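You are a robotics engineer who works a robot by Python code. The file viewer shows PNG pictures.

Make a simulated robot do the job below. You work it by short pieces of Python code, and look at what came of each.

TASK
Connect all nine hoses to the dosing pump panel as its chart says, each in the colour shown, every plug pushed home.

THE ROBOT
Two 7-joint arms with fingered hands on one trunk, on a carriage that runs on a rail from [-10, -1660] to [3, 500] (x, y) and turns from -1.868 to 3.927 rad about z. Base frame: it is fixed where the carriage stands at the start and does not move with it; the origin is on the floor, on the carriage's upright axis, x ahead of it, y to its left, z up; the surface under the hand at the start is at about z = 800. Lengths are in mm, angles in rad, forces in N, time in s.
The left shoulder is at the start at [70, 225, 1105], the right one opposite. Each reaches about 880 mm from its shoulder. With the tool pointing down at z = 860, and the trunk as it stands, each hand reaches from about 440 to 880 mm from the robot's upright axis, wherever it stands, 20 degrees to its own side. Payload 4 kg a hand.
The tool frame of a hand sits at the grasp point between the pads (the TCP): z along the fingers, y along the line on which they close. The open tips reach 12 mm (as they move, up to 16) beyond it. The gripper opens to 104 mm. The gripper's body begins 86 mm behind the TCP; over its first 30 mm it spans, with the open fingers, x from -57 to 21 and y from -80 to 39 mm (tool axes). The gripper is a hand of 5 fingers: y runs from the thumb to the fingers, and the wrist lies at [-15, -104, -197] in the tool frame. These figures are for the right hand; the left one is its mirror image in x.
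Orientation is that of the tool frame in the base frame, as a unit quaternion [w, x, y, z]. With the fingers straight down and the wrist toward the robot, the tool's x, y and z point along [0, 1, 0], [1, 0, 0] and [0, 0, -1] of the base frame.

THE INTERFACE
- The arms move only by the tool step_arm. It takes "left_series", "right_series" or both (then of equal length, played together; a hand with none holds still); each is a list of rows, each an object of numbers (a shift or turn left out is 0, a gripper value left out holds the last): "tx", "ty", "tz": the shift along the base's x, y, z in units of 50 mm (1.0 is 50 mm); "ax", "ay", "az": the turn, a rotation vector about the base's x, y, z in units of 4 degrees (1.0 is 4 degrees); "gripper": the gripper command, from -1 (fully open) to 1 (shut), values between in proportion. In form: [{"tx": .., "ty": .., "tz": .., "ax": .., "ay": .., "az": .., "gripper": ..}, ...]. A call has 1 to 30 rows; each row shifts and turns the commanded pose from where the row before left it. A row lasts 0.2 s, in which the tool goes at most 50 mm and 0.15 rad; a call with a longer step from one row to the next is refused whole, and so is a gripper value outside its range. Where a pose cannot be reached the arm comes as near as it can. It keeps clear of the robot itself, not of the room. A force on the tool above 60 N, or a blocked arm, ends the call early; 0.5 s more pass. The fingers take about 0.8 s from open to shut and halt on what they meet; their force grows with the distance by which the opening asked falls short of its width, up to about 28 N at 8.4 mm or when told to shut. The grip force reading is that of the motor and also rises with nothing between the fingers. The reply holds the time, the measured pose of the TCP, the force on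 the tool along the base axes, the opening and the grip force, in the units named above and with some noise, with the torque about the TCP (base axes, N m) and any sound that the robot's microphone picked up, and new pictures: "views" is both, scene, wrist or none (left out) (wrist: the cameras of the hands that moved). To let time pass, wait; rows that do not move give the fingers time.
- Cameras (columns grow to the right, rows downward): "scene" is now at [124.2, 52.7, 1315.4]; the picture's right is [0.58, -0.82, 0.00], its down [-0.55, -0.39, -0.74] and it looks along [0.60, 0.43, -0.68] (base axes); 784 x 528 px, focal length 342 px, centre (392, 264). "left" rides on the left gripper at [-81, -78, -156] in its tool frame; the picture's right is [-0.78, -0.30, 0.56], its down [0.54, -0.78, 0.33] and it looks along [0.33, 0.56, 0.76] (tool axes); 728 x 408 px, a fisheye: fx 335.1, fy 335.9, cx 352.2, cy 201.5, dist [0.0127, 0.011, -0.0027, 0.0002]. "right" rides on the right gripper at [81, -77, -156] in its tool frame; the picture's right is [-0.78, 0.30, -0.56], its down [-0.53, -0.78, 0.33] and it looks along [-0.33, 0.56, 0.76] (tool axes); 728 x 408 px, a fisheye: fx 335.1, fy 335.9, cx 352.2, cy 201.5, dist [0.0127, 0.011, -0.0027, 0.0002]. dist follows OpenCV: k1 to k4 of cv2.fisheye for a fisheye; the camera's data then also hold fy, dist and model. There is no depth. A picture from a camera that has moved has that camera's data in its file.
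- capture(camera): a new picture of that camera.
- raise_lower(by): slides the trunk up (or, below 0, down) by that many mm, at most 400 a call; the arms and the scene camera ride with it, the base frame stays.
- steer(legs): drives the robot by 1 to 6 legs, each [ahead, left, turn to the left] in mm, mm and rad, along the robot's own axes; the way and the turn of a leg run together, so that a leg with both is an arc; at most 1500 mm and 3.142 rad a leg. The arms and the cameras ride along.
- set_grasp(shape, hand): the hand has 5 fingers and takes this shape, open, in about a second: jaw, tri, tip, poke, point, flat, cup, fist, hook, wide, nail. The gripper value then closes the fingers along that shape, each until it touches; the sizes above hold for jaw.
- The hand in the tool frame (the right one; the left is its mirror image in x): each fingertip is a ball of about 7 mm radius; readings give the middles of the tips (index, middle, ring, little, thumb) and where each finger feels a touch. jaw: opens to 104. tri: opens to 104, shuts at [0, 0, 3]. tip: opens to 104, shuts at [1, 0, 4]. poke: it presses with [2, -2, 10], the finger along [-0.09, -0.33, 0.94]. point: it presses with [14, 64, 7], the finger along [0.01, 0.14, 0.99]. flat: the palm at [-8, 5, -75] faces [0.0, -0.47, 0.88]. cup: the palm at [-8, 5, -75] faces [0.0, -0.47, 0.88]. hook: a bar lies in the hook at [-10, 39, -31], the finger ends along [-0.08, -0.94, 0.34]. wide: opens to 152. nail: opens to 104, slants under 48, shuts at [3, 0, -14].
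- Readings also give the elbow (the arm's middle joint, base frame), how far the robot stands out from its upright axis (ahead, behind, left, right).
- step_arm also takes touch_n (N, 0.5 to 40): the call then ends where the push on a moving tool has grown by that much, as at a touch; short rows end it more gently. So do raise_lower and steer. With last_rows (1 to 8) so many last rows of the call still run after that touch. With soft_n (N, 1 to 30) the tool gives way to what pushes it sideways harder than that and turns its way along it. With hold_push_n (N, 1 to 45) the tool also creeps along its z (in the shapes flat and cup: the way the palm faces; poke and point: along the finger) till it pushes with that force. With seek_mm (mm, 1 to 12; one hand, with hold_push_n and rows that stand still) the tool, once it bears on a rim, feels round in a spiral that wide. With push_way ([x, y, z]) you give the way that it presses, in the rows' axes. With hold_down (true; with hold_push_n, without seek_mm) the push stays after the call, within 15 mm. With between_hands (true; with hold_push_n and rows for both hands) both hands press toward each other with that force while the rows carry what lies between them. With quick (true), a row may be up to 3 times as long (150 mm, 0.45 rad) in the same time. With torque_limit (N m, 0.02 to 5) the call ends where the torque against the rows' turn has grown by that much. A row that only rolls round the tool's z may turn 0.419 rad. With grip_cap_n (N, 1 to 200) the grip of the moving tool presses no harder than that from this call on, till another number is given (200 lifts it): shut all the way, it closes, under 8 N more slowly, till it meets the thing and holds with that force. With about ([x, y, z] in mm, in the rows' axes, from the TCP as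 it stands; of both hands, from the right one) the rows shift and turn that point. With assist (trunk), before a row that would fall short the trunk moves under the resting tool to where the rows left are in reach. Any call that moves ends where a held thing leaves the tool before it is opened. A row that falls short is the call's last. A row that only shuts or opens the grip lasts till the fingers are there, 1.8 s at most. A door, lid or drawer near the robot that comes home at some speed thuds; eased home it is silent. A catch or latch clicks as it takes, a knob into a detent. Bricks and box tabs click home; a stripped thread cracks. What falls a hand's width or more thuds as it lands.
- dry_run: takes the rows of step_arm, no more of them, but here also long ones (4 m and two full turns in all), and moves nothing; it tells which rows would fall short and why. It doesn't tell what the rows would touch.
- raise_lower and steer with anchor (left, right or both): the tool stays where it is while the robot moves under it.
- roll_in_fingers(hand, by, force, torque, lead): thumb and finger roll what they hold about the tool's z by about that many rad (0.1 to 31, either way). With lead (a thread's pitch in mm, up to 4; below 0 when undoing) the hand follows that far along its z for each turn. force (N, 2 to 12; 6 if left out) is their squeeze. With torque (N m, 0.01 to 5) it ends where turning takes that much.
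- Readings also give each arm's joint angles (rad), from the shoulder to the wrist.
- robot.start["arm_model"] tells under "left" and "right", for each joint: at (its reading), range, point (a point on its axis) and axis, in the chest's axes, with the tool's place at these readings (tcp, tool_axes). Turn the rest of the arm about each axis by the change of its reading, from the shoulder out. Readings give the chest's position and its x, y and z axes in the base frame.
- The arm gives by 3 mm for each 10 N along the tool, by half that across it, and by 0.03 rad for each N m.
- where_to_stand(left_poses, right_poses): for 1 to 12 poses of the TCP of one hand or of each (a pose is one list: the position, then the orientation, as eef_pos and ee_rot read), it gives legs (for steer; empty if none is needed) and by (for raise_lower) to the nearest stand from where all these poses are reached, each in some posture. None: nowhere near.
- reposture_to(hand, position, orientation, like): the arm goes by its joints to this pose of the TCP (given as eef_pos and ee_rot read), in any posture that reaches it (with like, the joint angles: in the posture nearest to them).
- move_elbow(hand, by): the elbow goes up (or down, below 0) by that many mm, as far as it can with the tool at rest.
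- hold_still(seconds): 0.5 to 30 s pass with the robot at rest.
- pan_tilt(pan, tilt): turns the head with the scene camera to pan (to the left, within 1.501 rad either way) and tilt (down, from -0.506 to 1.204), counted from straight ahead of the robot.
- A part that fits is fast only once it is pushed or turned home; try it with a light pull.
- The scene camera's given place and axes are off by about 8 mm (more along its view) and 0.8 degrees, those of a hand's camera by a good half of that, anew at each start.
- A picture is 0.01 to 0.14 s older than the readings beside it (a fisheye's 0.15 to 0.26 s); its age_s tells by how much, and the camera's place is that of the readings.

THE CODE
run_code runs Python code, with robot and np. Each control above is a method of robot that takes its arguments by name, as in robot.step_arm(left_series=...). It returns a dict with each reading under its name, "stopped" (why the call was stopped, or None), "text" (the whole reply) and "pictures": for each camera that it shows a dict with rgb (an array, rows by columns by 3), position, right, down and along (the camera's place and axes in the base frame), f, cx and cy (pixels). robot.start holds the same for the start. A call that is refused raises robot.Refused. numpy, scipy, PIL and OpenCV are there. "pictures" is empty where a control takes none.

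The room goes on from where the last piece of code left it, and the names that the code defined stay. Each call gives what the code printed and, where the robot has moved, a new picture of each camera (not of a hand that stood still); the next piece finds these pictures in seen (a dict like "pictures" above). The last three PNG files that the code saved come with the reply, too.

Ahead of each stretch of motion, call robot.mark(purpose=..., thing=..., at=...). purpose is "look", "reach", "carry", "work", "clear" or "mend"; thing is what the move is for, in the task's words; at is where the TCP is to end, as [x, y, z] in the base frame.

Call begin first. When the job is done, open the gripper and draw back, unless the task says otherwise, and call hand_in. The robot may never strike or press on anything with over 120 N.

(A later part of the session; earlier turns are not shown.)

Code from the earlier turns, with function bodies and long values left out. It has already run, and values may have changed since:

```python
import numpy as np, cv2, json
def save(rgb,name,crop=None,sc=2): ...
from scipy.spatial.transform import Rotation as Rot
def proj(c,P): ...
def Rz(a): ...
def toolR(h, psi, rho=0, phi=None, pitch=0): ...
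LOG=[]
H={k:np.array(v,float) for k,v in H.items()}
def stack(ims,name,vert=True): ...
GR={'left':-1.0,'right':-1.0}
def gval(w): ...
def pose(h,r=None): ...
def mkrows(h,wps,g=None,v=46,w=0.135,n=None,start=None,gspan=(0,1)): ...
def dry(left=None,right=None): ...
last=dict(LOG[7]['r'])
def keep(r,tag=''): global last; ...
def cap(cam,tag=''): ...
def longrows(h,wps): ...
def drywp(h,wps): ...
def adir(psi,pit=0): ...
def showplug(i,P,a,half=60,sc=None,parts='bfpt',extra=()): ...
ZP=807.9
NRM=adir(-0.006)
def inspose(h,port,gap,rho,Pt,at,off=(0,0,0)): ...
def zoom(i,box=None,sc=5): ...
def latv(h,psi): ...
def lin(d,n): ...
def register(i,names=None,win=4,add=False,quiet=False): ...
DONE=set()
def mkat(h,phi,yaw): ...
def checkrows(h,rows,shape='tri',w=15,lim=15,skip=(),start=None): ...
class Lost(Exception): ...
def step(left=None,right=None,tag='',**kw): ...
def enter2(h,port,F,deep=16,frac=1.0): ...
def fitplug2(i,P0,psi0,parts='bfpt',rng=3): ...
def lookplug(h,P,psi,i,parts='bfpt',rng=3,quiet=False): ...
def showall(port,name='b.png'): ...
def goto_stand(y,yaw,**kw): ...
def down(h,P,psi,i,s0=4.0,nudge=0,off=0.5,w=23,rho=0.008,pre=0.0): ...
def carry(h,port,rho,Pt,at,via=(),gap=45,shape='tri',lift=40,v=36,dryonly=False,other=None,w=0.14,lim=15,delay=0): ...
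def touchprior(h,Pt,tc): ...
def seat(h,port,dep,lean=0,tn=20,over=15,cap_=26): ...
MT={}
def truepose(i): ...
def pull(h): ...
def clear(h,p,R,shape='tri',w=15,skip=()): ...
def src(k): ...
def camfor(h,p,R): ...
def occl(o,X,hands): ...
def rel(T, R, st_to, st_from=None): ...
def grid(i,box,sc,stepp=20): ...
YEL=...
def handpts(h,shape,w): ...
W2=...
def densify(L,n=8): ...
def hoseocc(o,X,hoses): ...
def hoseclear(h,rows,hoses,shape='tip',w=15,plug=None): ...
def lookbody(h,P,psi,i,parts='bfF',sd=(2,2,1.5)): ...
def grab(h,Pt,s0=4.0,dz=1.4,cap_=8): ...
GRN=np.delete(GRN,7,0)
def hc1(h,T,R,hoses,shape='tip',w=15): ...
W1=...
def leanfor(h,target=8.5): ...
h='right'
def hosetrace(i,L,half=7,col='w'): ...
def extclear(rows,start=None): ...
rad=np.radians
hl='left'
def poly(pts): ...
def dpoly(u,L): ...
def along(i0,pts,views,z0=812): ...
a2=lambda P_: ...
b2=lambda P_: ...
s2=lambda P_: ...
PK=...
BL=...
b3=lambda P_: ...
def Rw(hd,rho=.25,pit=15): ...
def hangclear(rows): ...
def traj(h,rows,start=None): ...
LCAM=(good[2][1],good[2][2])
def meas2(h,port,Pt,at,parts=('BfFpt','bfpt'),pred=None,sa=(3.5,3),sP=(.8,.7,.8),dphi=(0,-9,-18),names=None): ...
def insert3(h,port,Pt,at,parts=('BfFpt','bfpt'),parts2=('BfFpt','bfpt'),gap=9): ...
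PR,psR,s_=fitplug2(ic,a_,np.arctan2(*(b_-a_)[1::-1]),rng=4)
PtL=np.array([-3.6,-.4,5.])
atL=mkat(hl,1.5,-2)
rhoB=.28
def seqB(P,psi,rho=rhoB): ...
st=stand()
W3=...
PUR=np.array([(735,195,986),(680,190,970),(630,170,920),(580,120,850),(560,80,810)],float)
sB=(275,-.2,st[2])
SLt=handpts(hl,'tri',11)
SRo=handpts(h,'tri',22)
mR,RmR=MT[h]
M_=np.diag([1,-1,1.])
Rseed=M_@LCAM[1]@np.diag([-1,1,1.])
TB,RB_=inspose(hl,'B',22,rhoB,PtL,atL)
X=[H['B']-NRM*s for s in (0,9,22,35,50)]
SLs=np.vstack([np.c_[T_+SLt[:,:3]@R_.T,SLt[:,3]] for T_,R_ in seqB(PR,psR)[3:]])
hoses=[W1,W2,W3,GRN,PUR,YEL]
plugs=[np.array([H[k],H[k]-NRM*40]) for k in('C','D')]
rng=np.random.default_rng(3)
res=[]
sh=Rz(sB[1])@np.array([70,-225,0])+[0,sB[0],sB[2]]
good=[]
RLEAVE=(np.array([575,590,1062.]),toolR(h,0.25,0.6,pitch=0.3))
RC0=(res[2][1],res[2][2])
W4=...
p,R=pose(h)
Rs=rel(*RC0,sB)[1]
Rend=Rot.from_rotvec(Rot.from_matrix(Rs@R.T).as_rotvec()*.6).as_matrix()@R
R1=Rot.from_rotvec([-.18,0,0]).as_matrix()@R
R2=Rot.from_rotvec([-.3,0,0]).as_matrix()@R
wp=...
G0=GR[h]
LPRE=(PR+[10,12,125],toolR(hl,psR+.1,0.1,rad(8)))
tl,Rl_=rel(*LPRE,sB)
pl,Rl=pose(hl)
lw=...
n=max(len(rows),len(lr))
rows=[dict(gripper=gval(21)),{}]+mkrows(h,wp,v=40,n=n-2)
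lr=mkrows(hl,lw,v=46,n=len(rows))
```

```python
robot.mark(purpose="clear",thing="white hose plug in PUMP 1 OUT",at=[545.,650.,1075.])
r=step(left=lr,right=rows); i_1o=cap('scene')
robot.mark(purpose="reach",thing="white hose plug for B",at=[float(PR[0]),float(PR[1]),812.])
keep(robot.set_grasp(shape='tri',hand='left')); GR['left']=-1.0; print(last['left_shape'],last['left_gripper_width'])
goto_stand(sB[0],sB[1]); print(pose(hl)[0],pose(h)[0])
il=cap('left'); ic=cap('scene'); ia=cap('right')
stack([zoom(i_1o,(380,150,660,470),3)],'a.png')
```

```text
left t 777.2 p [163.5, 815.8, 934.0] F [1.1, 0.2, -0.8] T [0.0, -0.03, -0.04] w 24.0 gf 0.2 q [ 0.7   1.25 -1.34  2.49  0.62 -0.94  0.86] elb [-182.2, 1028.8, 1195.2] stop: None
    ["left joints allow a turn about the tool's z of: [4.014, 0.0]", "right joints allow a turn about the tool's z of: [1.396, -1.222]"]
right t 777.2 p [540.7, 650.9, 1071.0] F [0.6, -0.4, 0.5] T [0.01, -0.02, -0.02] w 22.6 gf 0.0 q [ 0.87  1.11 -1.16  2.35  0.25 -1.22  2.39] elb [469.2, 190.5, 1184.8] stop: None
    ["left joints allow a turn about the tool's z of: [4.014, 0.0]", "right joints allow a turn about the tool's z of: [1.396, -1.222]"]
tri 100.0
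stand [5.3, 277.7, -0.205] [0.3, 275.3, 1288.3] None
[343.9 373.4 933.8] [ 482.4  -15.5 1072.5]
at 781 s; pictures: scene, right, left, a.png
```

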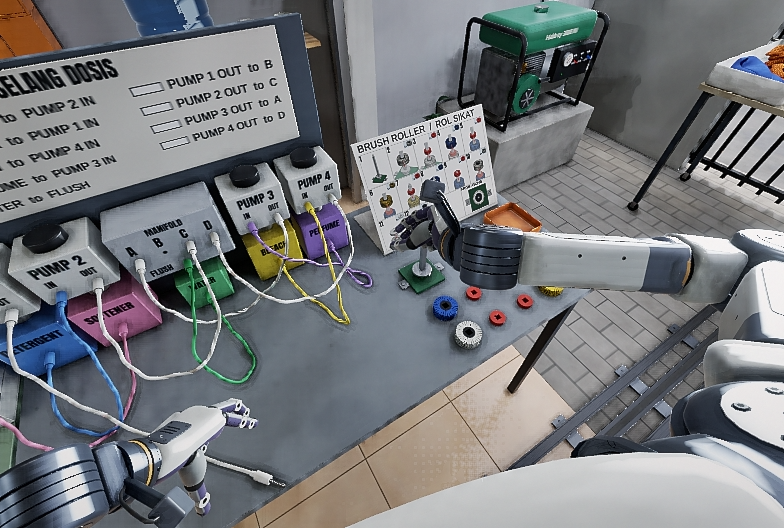

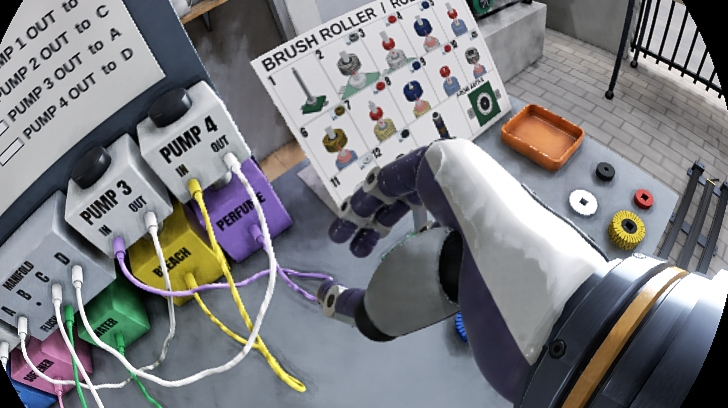

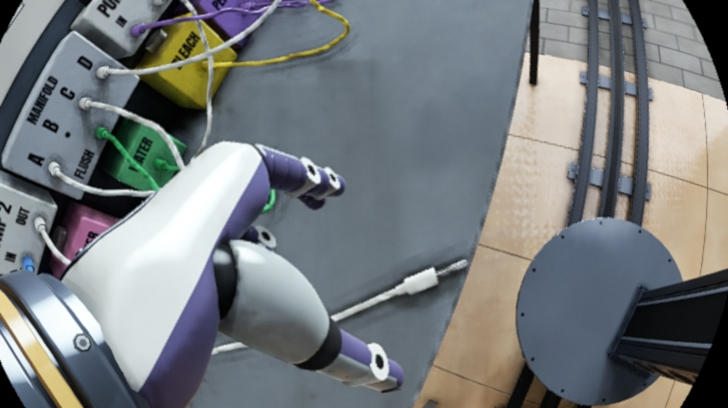

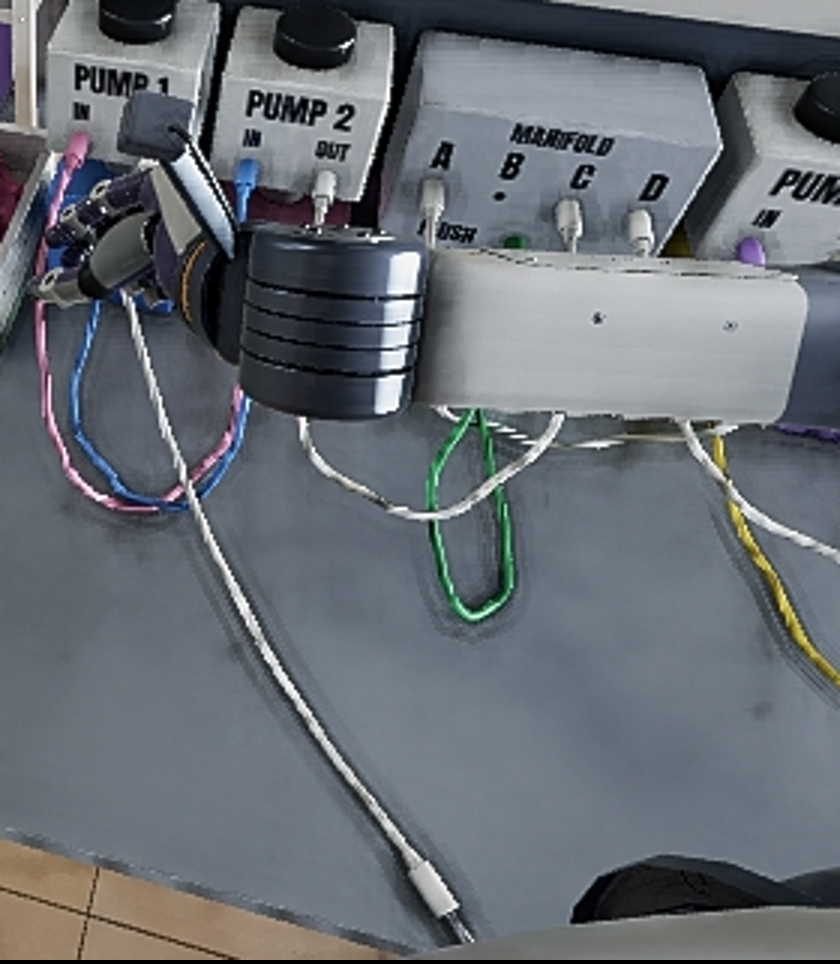

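```python
h='left'; port='B'; THING='white hose plug to B'
for i in (il,ic,ia): register(i,win=5)
P,psi,s_=fitplug2(il,PR,psR,rng=4); print(P,np.degrees(psi),s_); print(fitplug2(ic,P,psi,rng=4))
stack([grid(il,(0,40,280,300),4)],'a.png'); stack([grid(ic,(60,240,280,400),4),grid(ia,(0,260,200,408),4)],'b.png',False)
```

```text
reg 471 left ['B'] shift [0.11 0.14 0.53] rot [ 0.1  -0.45 -0.01] rms 0.04
  reg 472 scene ['B'] shift [-0.01 -0.04 -0.02] rot [-0.    0.06  0.  ] rms 0.00
  reg 473 right ['B'] shift [-0.39  0.   -0.62] rot [-0.25  0.36 -0.5 ] rms 0.05
[333.81 361.78 807.9 ] -139.04644511883617 0.5052359609387934
(array([333.55, 360.93, 807.9 ]), np.float64(-2.460880828586476), np.float64(0.5525531636689794))
at 781 s; pictures: a.png, b.png
```

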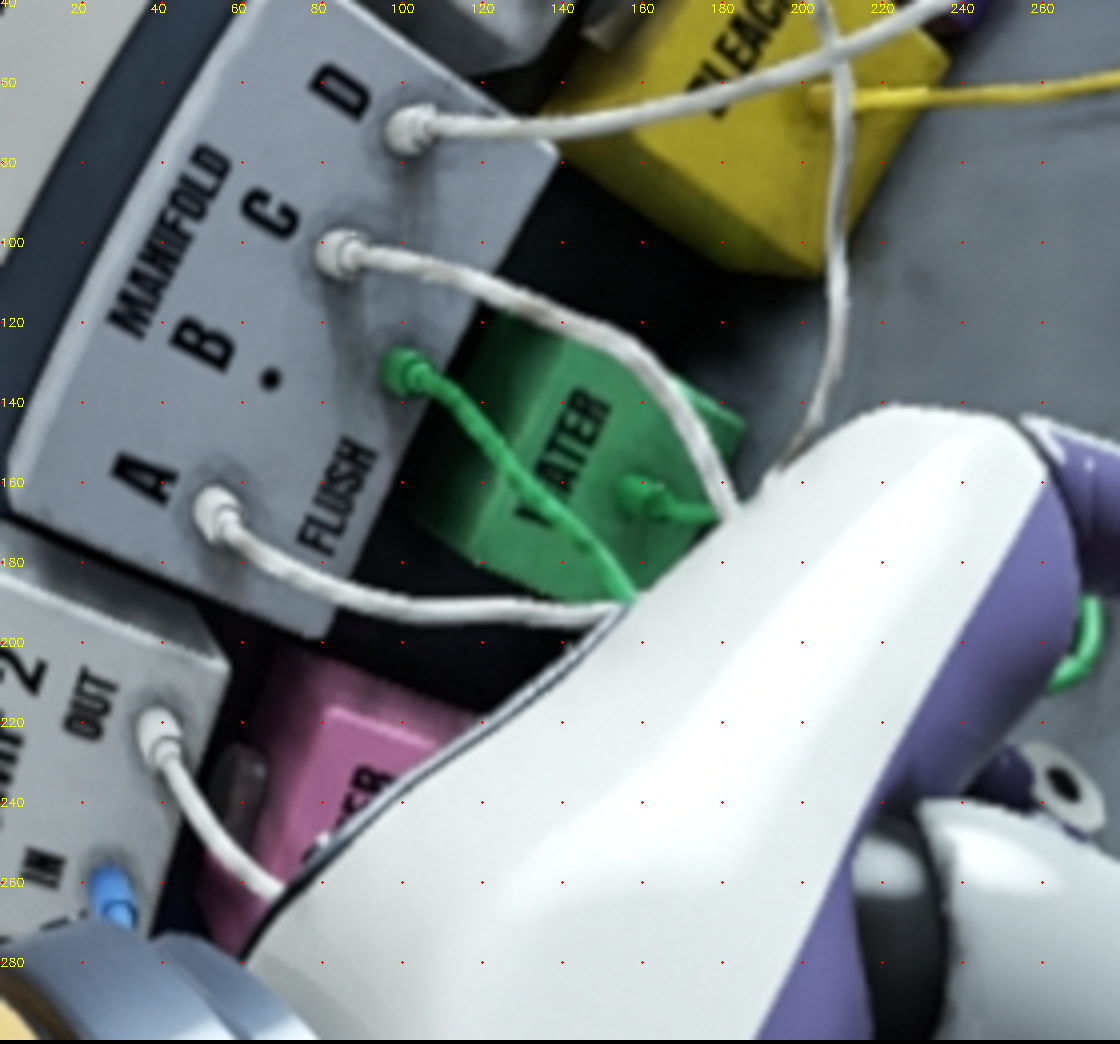

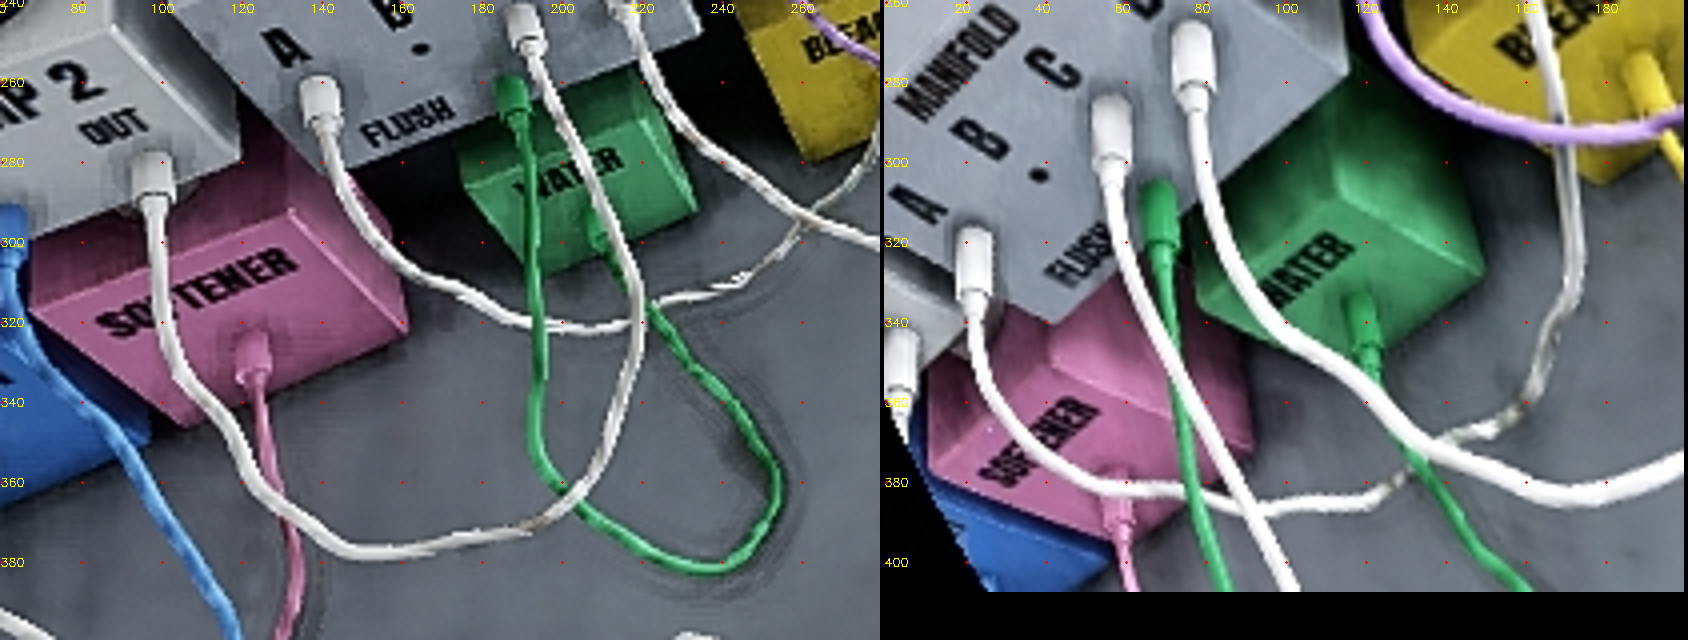

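```python
l4=lambda P_:np.array(P_)/4+[0,40]-.37; c4=lambda P_:np.array(P_)/4+[60,240]-.37; r4=lambda P_:(np.array(P_)-[884,0])/4+[0,260]-.37
wa=along(ic,c4([(322,128),(335,175),(358,220),(395,265),(450,290),(505,320)]),[(ia,poly(r4([(972,290),(975,340),(990,395),(1030,440),(1090,482),(1180,493),(1280,508),(1380,495)]))),(il,poly(l4([(220,515),(250,550),(310,583),(400,607),(500,608),(620,613)])))],z0=950); print(np.round(wa,1))
wc=along(ic,c4([(533,55),(555,100),(590,170),(620,235),(638,300),(630,380),(600,465),(545,517),(470,540),(380,552),(310,530),(245,470),(190,380),(160,290),(155,215)]),[(i_1o,poly(np.array([(570,245),(575,330),(560,420),(520,468),(470,505),(425,517),(380,500),(320,468),(303,420),(305,330),(320,215)])/3+[380,150]-.33))],z0=920); print(np.round(wc,1))
wc2=along(ic,c4([(533,55),(555,100),(590,170),(620,235),(638,300),(630,380)]),[(ia,poly(r4([(1112,170),(1120,230),(1150,310),(1200,405),(1250,495),(1295,588)]))),(il,poly(l4([(345,253),(430,268),(520,300),(620,345),(680,410),(730,515)])))],z0=950); print(np.round(wc2,1))
for rh in (.2,.28,.35,.42):
    o=[]
    for g_ in (22,9,-11,-30):
        T_,R_=inspose(h,'B',g_,rh,PtL,atL); c_=clear(h,T_,R_,'tri',11); o.append((c_['A'],c_['C'][0],c_['F'][0],hc1(h,T_,R_,[np.vstack([H['A']-NRM*40,wa[:,:3]])],'tri',11)[0]))
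    print(rh,o)
good=[]
for r_ in res[:60]:
    o=occl(r_[3],X,[(hl,TB,RB_,'tri',11),('right',r_[1],r_[2],'tri',22)]); o2=hoseocc(r_[3],X,[W3,W2]+plugs)
    if min(o[:4])<4 or min(o2)<12: continue
    t=dry(right=longrows('right',[(r_[1],r_[2])]))['text']
    if 'every row' not in t: continue
    good.append(r_); v=(H['B']-NRM*10-r_[3]); print(round(r_[0]),r_[1].round(),'cam',r_[3].round(),r_[4].round(),round(r_[5]),o,o2,'dir',(v/np.linalg.norm(v)).round(2),'turn %.2f'%np.linalg.norm(Rot.from_matrix(r_[2]@pose('right')[1].T).as_rotvec()))
    if len(good)>7: break
```

```text
[[740.1 418.4 994.2  -0.1   1. ]
 [710.9 418.6 988.6   0.    0.1]
 [693.8 418.7 972.2   0.2   0.4]
 [680.5 415.6 948.2   1.1   2. ]
 [678.8 404.2 918.9   1.2   1.2]
 [677.3 393.5 883.6   2.2   2.3]]
[[736.8 321.2 993.5  -0. ]
 [706.5 319.3 986.6  -0. ]
 [662.3 316.4 975.2  -0. ]
 [633.2 316.5 955.1  -0. ]
 [604.7 321.2 938.   -0. ]
 [579.4 339.5 915.6  -0. ]
 [559.1 367.8 891.2  -0. ]
 [538.5 393.  901.2  -0. ]
 [546.8 425.1 899.1   0. ]
 [568.  463.9 892.    0. ]
 [575.5 478.4 919.2   0. ]
 [599.9 488.  946.1   0. ]
 [640.1 493.8 970.    0. ]
 [685.2 495.2 984.7   0. ]
 [734.6 495.2 984.9   0. ]]
[[735.6 321.  994.5  -0.   -0.1]
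 [704.3 318.9 988.6  -0.6  -0.7]
 [665.7 317.  972.   -0.5  -0.7]
 [634.1 316.7 954.1  -0.7  -1. ]
 [605.3 321.3 937.4  -0.3  -1.2]
 [584.6 340.8 909.1   0.2  -2.3]]
0.2 [((19.0, 1), 34.0, 44.0, 16), ((12.0, 1), 28.0, 38.0, 13), ((8.0, 1), 23.0, 34.0, 12), ((8.0, 1), 22.0, 33.0, 13)]
0.28 [((18.0, 1), 35.0, 45.0, 14), ((10.0, 1), 28.0, 39.0, 11), ((6.0, 1), 24.0, 35.0, 10), ((6.0, 1), 22.0, 34.0, 11)]
0.35 [((16.0, 2), 35.0, 45.0, 12), ((8.0, 2), 29.0, 40.0, 8), ((3.0, 2), 24.0, 36.0, 7), ((3.0, 2), 23.0, 35.0, 7)]
0.42 [((13.0, 2), 36.0, 45.0, 10), ((5.0, 2), 29.0, 41.0, 5), ((0.0, 2), 25.0, 37.0, 4), ((-0.0, 2), 23.0, 36.0, 4)]
363 [ 707.  248. 1038.] cam [ 523.  228. 1091.] [-145.   24.] 280 [14, 11, 9, 5, -4] [26, 28, 30, 32, 35] dir [ 0.81  0.48 -0.33] turn 1.36
379 [ 696.  207. 1034.] cam [ 527.  228. 1122.] [-210.   43.] 290 [13, 10, 6, 4, -1] [29, 30, 33, 35, 37] dir [ 0.78  0.47 -0.42] turn 0.90
380 [ 704.  216. 1029.] cam [ 538.  219. 1125.] [-188.   21.] 288 [16, 13, 8, 5, 0] [28, 29, 32, 34, 36] dir [ 0.75  0.5  -0.43] turn 1.00
385 [ 709.  213. 1041.] cam [ 535.  209. 1123.] [-192.   54.] 294 [18, 14, 9, 6, -1] [26, 28, 31, 33, 35] dir [ 0.74  0.53 -0.42] turn 0.99
388 [ 701.  191. 1054.] cam [ 522.  224. 1116.] [-234.    2.] 292 [13, 10, 7, 5, -2] [28, 29, 32, 34, 36] dir [ 0.79  0.48 -0.4 ] turn 1.19
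390 [ 682.  180. 1032.] cam [ 508.  210. 1108.] [-235.   17.] 307 [15, 12, 9, 6, -3] [26, 28, 30, 32, 35] dir [ 0.79  0.5  -0.35] turn 0.98
393 [ 686.  216. 1024.] cam [ 529.  202. 1134.] [-169.   89.] 306 [18, 14, 9, 5, 0] [27, 28, 31, 33, 36] dir [ 0.73  0.53 -0.44] turn 0.61
394 [ 701.  264. 1035.] cam [ 565.  213. 1161.] [-99.  87.] 290 [18, 17, 10, 4, 1] [31, 31, 32, 35, 38] dir [ 0.65  0.52 -0.55] turn 0.62
at 781 s; pictures: scene
```

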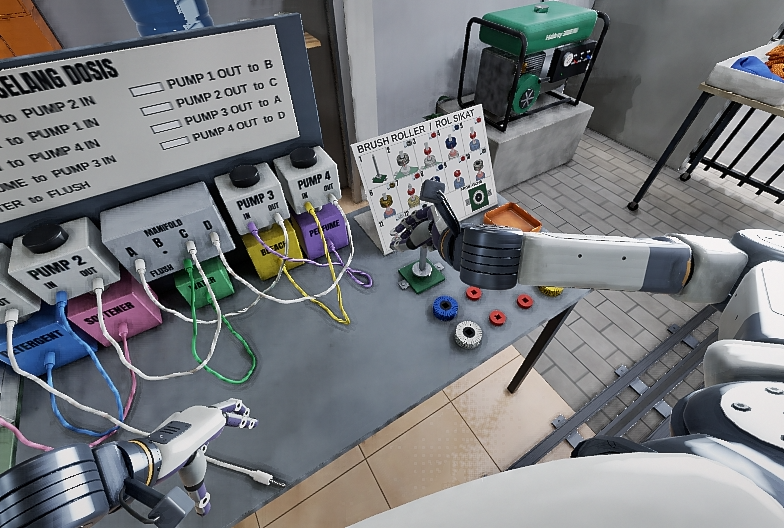

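```python
RCAM=(good[2][1]+[-4,0,2],good[2][2]); W1=np.vstack([H['A']-NRM*30,wa[1:,:3],W1[4:]]); W3=np.vstack([wc2[:5,:3],wc[5:,:3]])
psi=rad(-139.6); Rg=toolR(h,psi); Tp=np.array([P[0],P[1],ZP+28])-adir(psi)*4-4*latv(h,psi)
rows=mkrows(h,[(Tp+[0,0,40],Rg,30),(Tp,Rg)],v=26,w=0.1,start=truepose(il),g=gval(24),gspan=(0,.6))
if checkrows(h,rows,'tri',24,lim=25):
    robot.mark(purpose="reach",thing="white hose plug for B",at=[float(P[0]),float(P[1]),812.])
    step(left=rows); ip=cap(h); P,psi=lookplug(h,P,psi,ip); P,psi=lookbody(h,P,psi,ip,parts='bfFt')
    stack([showplug(ip,P,adir(psi))],'a.png',False)
```

```text
rows 6 ['every row is in reach'] near: {}
left t 782.8 p [335.7, 367.4, 834.9] F [-0.1, 0.0, -0.3] T [0.0, -0.03, -0.03] w 28.0 gf 12.3 q [ 0.45  1.14 -1.41  2.29  0.16 -0.72  0.9 ] elb [248.2, 758.9, 1149.2] stop: None
    ["left joints allow a turn about the tool's z of: [0.698, -2.094]"]
  plug [334.56 361.96 807.9 ] psi -139.1 sc 0.45 in tool [-1.9   3.09 27.92] bias [-0.31 -0.59  0.72]
  body [ 334.72  362.18 -138.46] [0.46] in tool [-1.63  3.02 27.9 ]
at 783 s; pictures: scene, left, a.png
```

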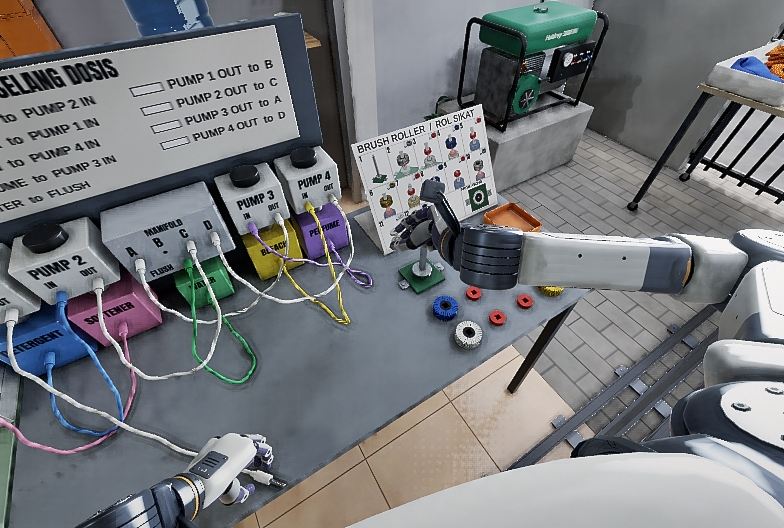

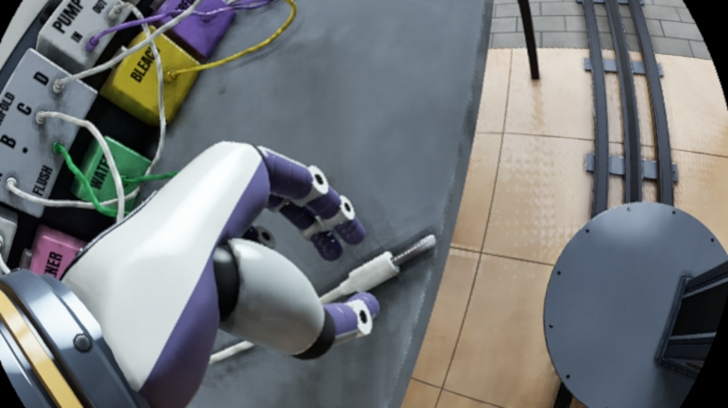

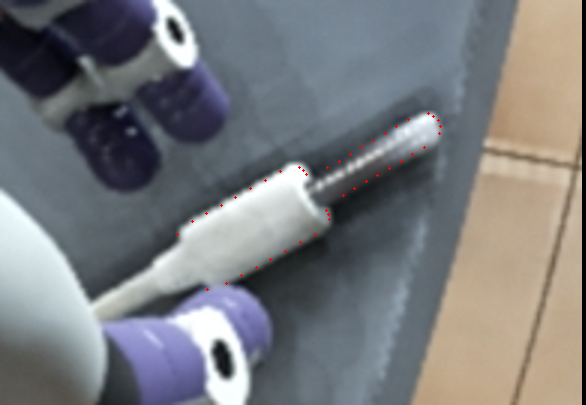

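```python
i0=down(h,P,psi,ip,s0=3.9,pre=1.0,off=.3,w=23)
P,psi=lookbody(h,P,psi,i0,parts='BfFt'); p,R=truepose(i0); Pt=R.T@(P-p); print(Pt,np.degrees(psi),np.degrees(np.arctan2(-R[1,0],-R[0,0])))
stack([showplug(i0,P,adir(psi))],'a.png',False)
rho=.36; atL=mkat(h,1.5,-1); PtL=np.array([-3.7,-.4,5.])
via=[(np.array([385,352,890.]),toolR(h,-2.05,.25,pitch=0.2),40),(np.array([475,348,985.]),toolR(h,-1.25,.5,pitch=0.3),55),(np.array([600,366,1015.]),toolR(h,-0.42,.5,pitch=0.22),45)]
carry(h,port,rho,PtL,atL,via=via,lift=25,gap=24,v=40,w=.145,other=[RCAM],delay=2,dryonly=True)
T,Ri=inspose(h,port,24,rho,PtL,atL); p,R=pose(h); rows=mkrows(h,[(p+[0,0,25],R,21)]+via+[(T-NRM*14,Ri,14),(T,Ri)],v=40,w=.145); rr=[{}]*2+mkrows('right',[RCAM],n=len(rows)-2)
SPl=np.vstack([SLt]+[np.r_[PtL+atL*s_,r_] for s_,r_ in((-25,6),(-10,8),(5,8),(22,4),(40,4))]); hoses=[W1,W2,W3,GRN,PUR,YEL]
for (p_,R_),(pr,Rr) in zip(traj(h,rows),traj('right',rr)):
    Qs=p_+SPl[:,:3]@R_.T
    print(p_.round(),'hoses',[int((np.linalg.norm(Qs[:,None]-densify(L)[None],axis=2).min(1)-SPl[:,3]-4).min()) for L in (W1,W3,GRN)],'right',pr.round(),round((np.linalg.norm(Qs[:,None]-(pr+SRo[:,:3]@Rr.T)[None],axis=2)-SPl[:,3,None]-SRo[None,:,3]).min()),min(hc1('right',pr,Rr,hoses,'tri',22)),{k:v for k,v in clear('right',pr,Rr,'tri',22).items() if v[0]<45})
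```

```text
left t 783.7 p [337.9, 364.1, 814.7] F [0.2, -0.1, 0.2] T [0.01, 0.05, -0.01] w 25.0 gf 0.0 q [ 0.42  1.1  -1.41  2.22  0.13 -0.71  0.92] elb [247.5, 754.2, 1133.0] stop: None
    ["left joints allow a turn about the tool's z of: [0.698, -2.094]"]
left t 785.2 p [338.3, 364.3, 811.4] F [1.1, 0.6, 2.7] T [-0.01, -0.05, -0.01] w 25.5 gf 0.0 q [ 0.42  1.09 -1.41  2.21  0.13 -0.71  0.92] elb [247.5, 752.3, 1131.4] stop: stopped in row 5 (left hand): the force on the tool changed by as much as was asked; the commanded pose now lies on the row's line, as far along as the tool got
    ['left_touch: [-, [13.5, 16.2, 11.6], -, -, -]', "left joints allow a turn about the tool's z of: [0.698, -2.094]", "stopped in row 5 (left hand): the force on the tool changed by as much as was asked; the commanded pose now lies on the row's line, as far along as the tool got"]
  body [ 334.7   362.2  -138.27] [0.42] in tool [-3.63 -0.76  5.12]
[-3.63 -0.76  5.12] -138.27211517304357 -138.47265965356564
  at home: {'panel': (0.0, 4), 'A': (1.0, 7)}
['every row is in reach']
  rows 21 ['every row is in reach'] near: {}
['every row is in reach']
[338. 364. 825.] hoses [241, 142, 143] right [ 481.  -15. 1073.] 381 157 {}
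[347. 362. 846.] hoses [232, 130, 140] right [ 481.  -15. 1073.] 363 157 {}
[361. 358. 862.] hoses [218, 113, 131] right [ 486.  -10. 1072.] 335 152 {}
[375. 355. 879.] hoses [206, 99, 123] right [ 495.   -0. 1070.] 308 141 {}
[391. 353. 896.] hoses [195, 87, 115] right [ 508.   13. 1068.] 284 126 {}
[407. 351. 913.] hoses [183, 78, 111] right [ 521.   27. 1065.] 267 113 {}
[423. 350. 930.] hoses [173, 71, 111] right [ 534.   40. 1063.] 242 102 {}
[439. 350. 947.] hoses [166, 70, 112] right [ 546.   54. 1060.] 221 93 {}
[456. 349. 962.] hoses [161, 69, 114] right [ 559.   67. 1058.] 206 88 {}
[474. 350. 975.] hoses [156, 72, 113] right [ 572.   80. 1055.] 196 81 {}
[493. 351. 986.] hoses [147, 75, 111] right [ 584.   94. 1053.] 190 76 {}
[513. 354. 994.] hoses [131, 77, 104] right [ 597.  107. 1051.] 187 73 {}
[534. 356. 999.] hoses [116, 72, 97] right [ 609.  120. 1048.] 187 73 {}
[ 554.  359. 1004.] hoses [102, 68, 91] right [ 622.  133. 1046.] 178 75 {}
[ 576.  362. 1008.] hoses [89, 60, 82] right [ 634.  147. 1043.] 172 67 {}
[ 598.  365. 1010.] hoses [74, 51, 71] right [ 647.  160. 1041.] 162 61 {}
[ 621.  367. 1010.] hoses [59, 44, 61] right [ 660.  174. 1038.] 148 55 {}
[ 644.  369. 1007.] hoses [44, 38, 51] right [ 673.  187. 1036.] 139 46 {}
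[ 667.  370. 1003.] hoses [29, 37, 44] right [ 686.  201. 1033.] 134 41 {'3I': (44.0, 5)}
[ 685.  371. 1000.] hoses [17, 33, 40] right [ 695.  211. 1032.] 120 40 {'3I': (40.0, 5)}
[ 699.  372. 1000.] hoses [12, 30, 39] right [ 700.  216. 1031.] 114 40 {'panel': (42.0, 7), '3I': (39.0, 5)}
at 785 s; pictures: scene, left, a.png
```

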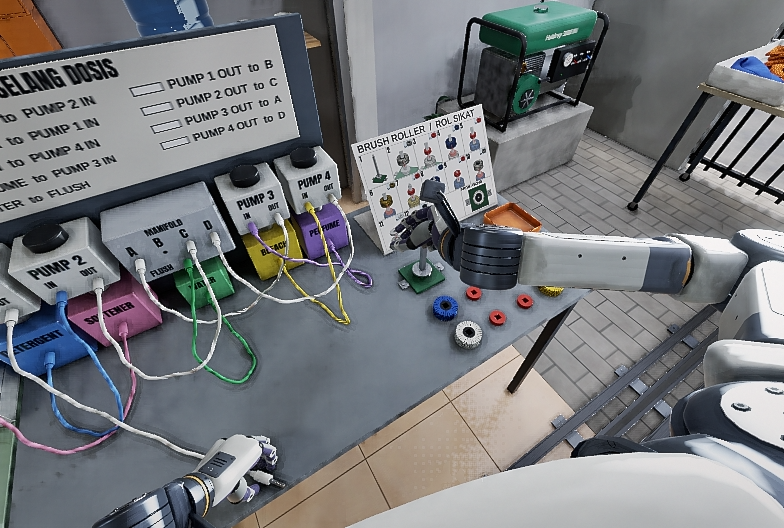

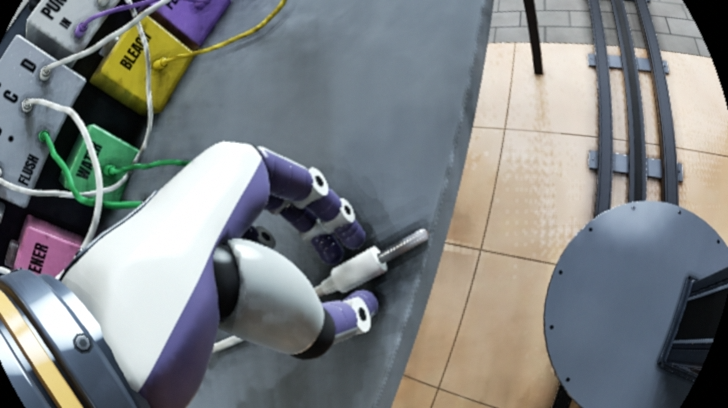

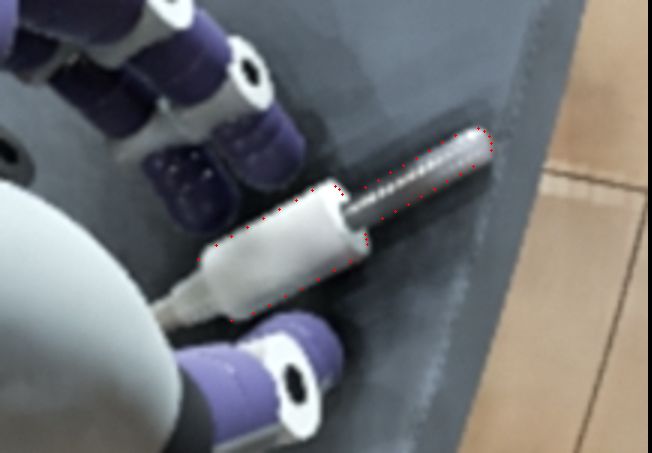

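```python
sn=False; dep=None; rho=.35
try:
    tc,Pt=grab(h,Pt,3.8,1.3,cap_=9); print(tc)
    assert tc[0] and tc[1] and tc[4]
    Pt=touchprior(h,Pt,tc)+[0,0,.7]; at=mkat(h,1.5,-1)
    carry(h,port,rho,Pt,at,via=via,lift=25,gap=24,v=40,w=.145,other=[RCAM],delay=2)
    dep,F=insert3(h,port,Pt,at)
    if dep is not None and dep<5:
        step(**{h:lin(-NRM*(max(dep,0)+7),2)}); F=meas2(h,port,F['Pt'],F['at']); dep=enter2(h,port,F,frac=min(1,6/max(np.abs(F['ae']).max(),.1)))
    if dep is not None and dep>9.5:
        sn=seat(h,port,dep,lean=leanfor(h),cap_=24)
        if sn: pull(h)
except Lost as e: print('LOST',e)
showall(port)
```

```text
left t 786.4 p [336.6, 364.0, 812.1] F [0.7, -1.0, 4.4] T [-0.03, -0.11, -0.02] w 14.4 gf 9.3 q [ 0.41  1.09 -1.4   2.21  0.12 -0.7   0.92] elb [246.8, 751.8, 1131.9] stop: None
    ['left_touch: [[-9.4, 6.2, 3.9], [12.2, 8.6, 10.6], -, -, [-0.1, -8.6, 4.9]]', "left joints allow a turn about the tool's z of: [0.698, -2.094]"]
  fit [-2.91 -1.7   4.94  4.04 -0.82 -0.01 -0.    0.02] sc [0.44]
[[-9.4, 6.2, 3.9], [12.2, 8.6, 10.6], None, None, [-0.1, -8.6, 4.9]]
left t 791.3 p [701.9, 373.8, 998.0] F [0.2, 0.4, 0.2] T [0.0, -0.03, 0.0] w 10.4 gf 9.1 q [ 1.22  0.43 -1.09  1.08  0.9  -1.87  2.29] elb [433.9, 546.1, 1189.0] stop: None
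    ['left_touch: [[-8.1, 7.1, 3.9], [9.0, 6.8, 4.1], -, -, [0.1, -8.1, 3.8]]', "left joints allow a turn about the tool's z of: [2.094, -0.698]", "right joints allow a turn about the tool's z of: [2.967, -5.585]"]
right t 791.3 p [699.7, 216.4, 1029.7] F [-0.1, 0.4, 0.3] T [0.0, -0.05, -0.03] w 22.6 gf 0.1 q [ 1.09  0.34 -1.45  1.42 -0.24 -0.54  1.92] elb [292.0, -109.0, 1140.1] stop: None
    ['left_touch: [[-8.1, 7.1, 3.9], [9.0, 6.8, 4.1], -, -, [0.1, -8.1, 3.8]]', "left joints allow a turn about the tool's z of: [2.094, -0.698]", "right joints allow a turn about the tool's z of: [2.967, -5.585]"]
  no holes in 477
  fit [-3.13 -1.5   5.5   0.68  3.51 -0.53  1.43 -0.23] sc [0.37 0.41]
  t 791.3 reg False True b0 [ 0.31  0.34 -0.17] tip-hole [-22.81   5.42  -2.51] axis err [ 4.48 -0.76]
left t 792.3 p [715.4, 370.6, 998.9] F [0.4, -0.3, -0.3] T [0.01, -0.02, -0.02] w 10.4 gf 9.0 q [ 1.24  0.41 -1.1   1.02  0.89 -1.83  2.19] elb [438.0, 541.1, 1195.8] stop: None
    ['left_touch: [[-8.1, 6.8, 4.6], [9.1, 7.3, 4.5], -, -, [-0.2, -7.7, 3.7]]', "left joints allow a turn about the tool's z of: [3.316, -0.524]"]
  no holes in 479
  fit [-3.25 -1.72  5.65  0.02  3.74 -0.02  0.45 -0.37] sc [0.4  0.35]
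  fit [-3.2  -1.44  5.91 -0.5   2.88 -0.26  0.63 -0.44] sc [0.4  0.35]
  fit [-3.65 -1.2   5.8  -3.77  0.81  0.68 -0.34  0.29] sc [0.33 0.32]
  t 792.3 reg False True b0 [ 0.44 -0.67 -0.75] tip-hole [-9.24  0.85  0.44] axis err [0.7  0.38]
left t 794.9 p [737.4, 370.8, 1000.2] F [-2.6, 1.5, -0.3] T [0.02, 0.01, 0.0] w 10.0 gf 9.2 q [ 1.29  0.34 -1.11  0.83  0.86 -1.77  2.09] elb [447.0, 512.5, 1206.6] stop: stopped in row 9 (left hand): the force on the tool changed by as much as was asked; the commanded pose now lies on the row's line, as far along as the tool got
    ['left_touch: [[-7.9, 8.1, 4.2], [10.1, 7.4, 2.8], -, -, [1.2, -6.4, 4.2]]', "left joints allow a turn about the tool's z of: [2.967, -0.349]", "stopped in row 9 (left hand): the force on the tool changed by as much as was asked; the commanded pose now lies on the row's line, as far along as the tool got"]
  depth 12.7
  phi now -0.0
left t 797.0 p [755.0, 370.5, 1001.0] F [-8.2, -0.2, 0.6] T [0.16, 0.1, 0.08] w 8.0 gf 24.5 q [ 1.26  0.36 -1.1   0.88  0.8  -1.7   2.19] elb [442.3, 518.1, 1197.6] stop: stopped in row 7 (left hand): the force on the tool changed by as much as was asked; the commanded pose now lies on the row's line, as far along as the tool got
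    ['left_touch: [[-7.1, 7.7, 4.4], [9.3, 5.5, 3.2], -, -, [1.1, -7.5, 4.1]]', "left joints allow a turn about the tool's z of: [1.92, -0.349]", 'heard: snap', "stopped in row 7 (left hand): the force on the tool changed by as much as was asked; the commanded pose now lies on the row's line, as far along as the tool got"]
  SNAP
left t 798.1 p [754.1, 371.5, 1000.5] F [4.9, 0.0, 2.5] T [0.16, 0.05, -0.07] w 7.9 gf 24.2 q [ 1.25  0.38 -1.1   0.95  0.79 -1.71  2.21] elb [439.6, 528.9, 1194.6] stop: None
    ['left_mean force: [4.47, 0.35, 2.03]', 'left_touch: [[-8.0, 6.4, 5.1], [9.3, 6.9, 4.6], -, -, [-1.0, -6.5, 4.6]]', 'right_mean force: [0.5, 0.08, 0.38]', "left joints allow a turn about the tool's z of: [1.92, -0.524]"]
  pull force 4.5
at 798 s; pictures: scene, right, left, b.png
```

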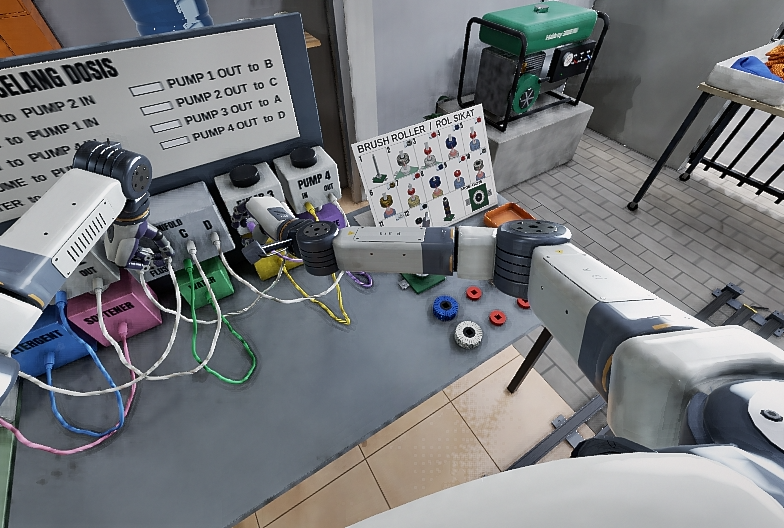

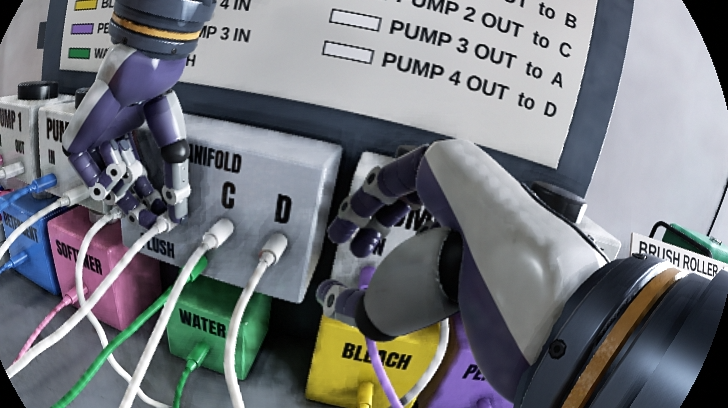

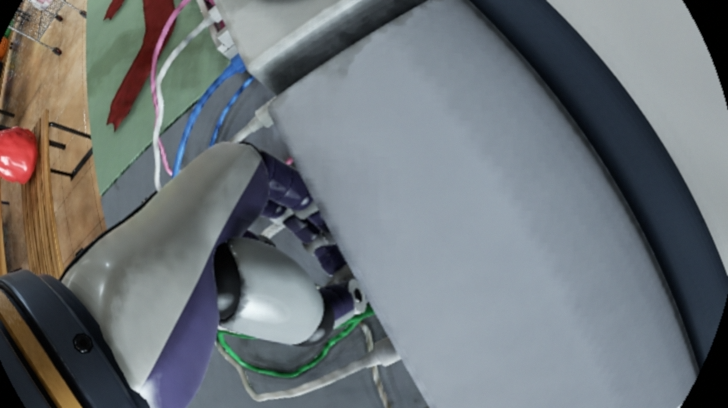

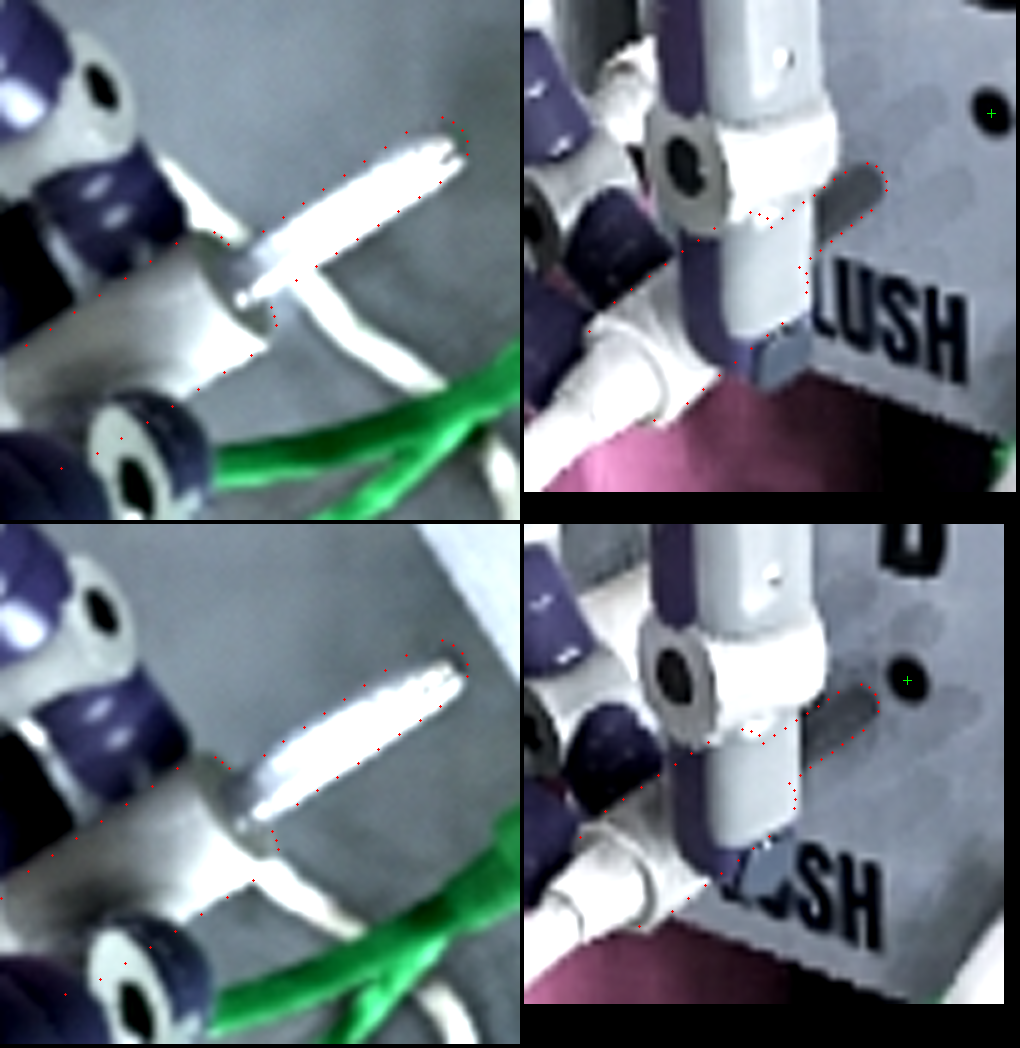

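```python
DONE.add('B'); p,R=pose(h); R1=Rot.from_rotvec([.16,0,0]).as_matrix()@R; print('rho',np.arcsin(-R[2,1]),np.arcsin(-R1[2,1])); out_=-R1[:,2]
for T_,R_ in ((np.array([470,520,1080.]),toolR(h,-0.35,.5,pitch=.35)),(np.array([450,560,1070.]),toolR(h,-0.5,.5,pitch=.35)),(np.array([460,600,1060.]),toolR(h,-0.6,.45,pitch=.35))):
    c_=camfor(h,T_,R_); print(c_['position'].round(),{k:proj(c_,H[k]).round().astype(int).tolist() for k in('1I','1O','2I','2O','DET','SOF','A','WAT')}); drywp(h,[(p+out_*30-NRM*60,R1),(T_,R_)])
```

```text
rho 0.3507840371900018 0.19120587803505076
[ 480.  527. 1265.] {'1I': [404, -44], '1O': [446, -19], '2I': [500, 19], '2O': [543, 53], 'DET': [407, 33], 'SOF': [480, 88], 'A': [598, 98], 'WAT': [566, 171]}
['every row is in reach']
[ 461.  566. 1255.] {'1I': [399, -52], '1O': [446, -31], '2I': [504, 2], '2O': [549, 31], 'DET': [405, 26], 'SOF': [485, 72], 'A': [607, 68], 'WAT': [577, 142]}
['every row is in reach']
[ 467.  598. 1245.] {'1I': [404, -36], '1O': [454, -17], '2I': [517, 13], '2O': [564, 39], 'DET': [413, 43], 'SOF': [498, 84], 'A': [622, 72], 'WAT': [593, 145]}
['every row is in reach']
at 798 s; pictures: scene
```

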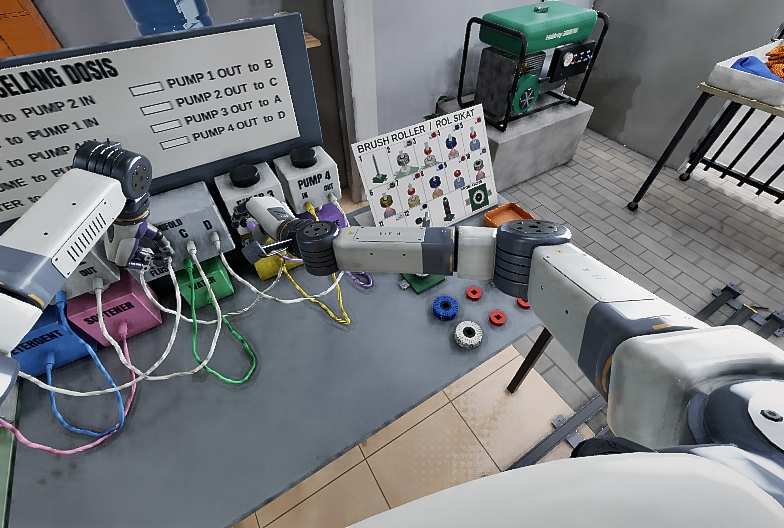

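```python
LEND=(np.array([555,545,1062.]),toolR(h,-0.12,.45,pitch=.38)); c_=camfor(h,*LEND); print(c_['position'].round(),{k:proj(c_,H[k]).round().astype(int).tolist() for k in('1I','1O','2I','2O','DET','SOF','A','B','WAT')})
G0=GR[h]; GR[h]=gval(20)
wp=[(p+out_*20-NRM*14,R1,12),(p+out_*42-NRM*70+[0,8,0],R1,35),LEND]
rows=[dict(gripper=gval(20),ax=float(np.degrees(.08)/4),tx=-1/50),dict(ax=float(np.degrees(.08)/4))]+mkrows(h,wp,v=40,start=(p-NRM*1,R1),g=gval(60),gspan=(.45,1)); GR[h]=G0
checkrows(h,rows,'tri',20,lim=15,skip=('B',)); print(hoseclear(h,rows,[W1,W3,BL],'tri',20))
t=dry(left=rows)['text']
if 'every row' in t:
    robot.mark(purpose="clear",thing="white hose plug in B",at=[float(v) for v in LEND[0]])
    r=step(left=rows); il=cap('left'); ia=cap('right'); ic=cap('scene')
    save(LOG[il]['c']['rgb'],'a.png',sc=2); save(LOG[ia]['c']['rgb'],'b.png',sc=2)
```

```text
[ 557.  547. 1248.] {'1I': [438, 18], '1O': [477, 58], '2I': [527, 117], '2O': [565, 167], 'DET': [429, 99], 'SOF': [491, 178], 'A': [612, 232], 'B': [633, 270], 'WAT': [559, 285]}
  rows 12 ['every row is in reach'] near: {'panel': (0.0, 0, 0), 'A': (1.0, 6, 0)}
[[  4   6  11  22  33  49  71  98 127 157 180 191]
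 [ 26  26  28  39  58  77  68  64  72  90 107 117]
 [130 132 131 129 125 113  99  89  88  96 107 115]]
left t 801.8 p [551.1, 543.8, 1062.1] F [0.6, 0.4, 0.4] T [0.01, 0.01, 0.03] w 58.3 gf 0.0 q [ 0.96  1.43 -1.04  2.2   1.01 -1.42  2.5 ] elb [238.2, 798.1, 1260.3] stop: None
    ["left joints allow a turn about the tool's z of: [1.571, -0.873]"]
at 802 s; pictures: scene, left, a.png, b.png
```

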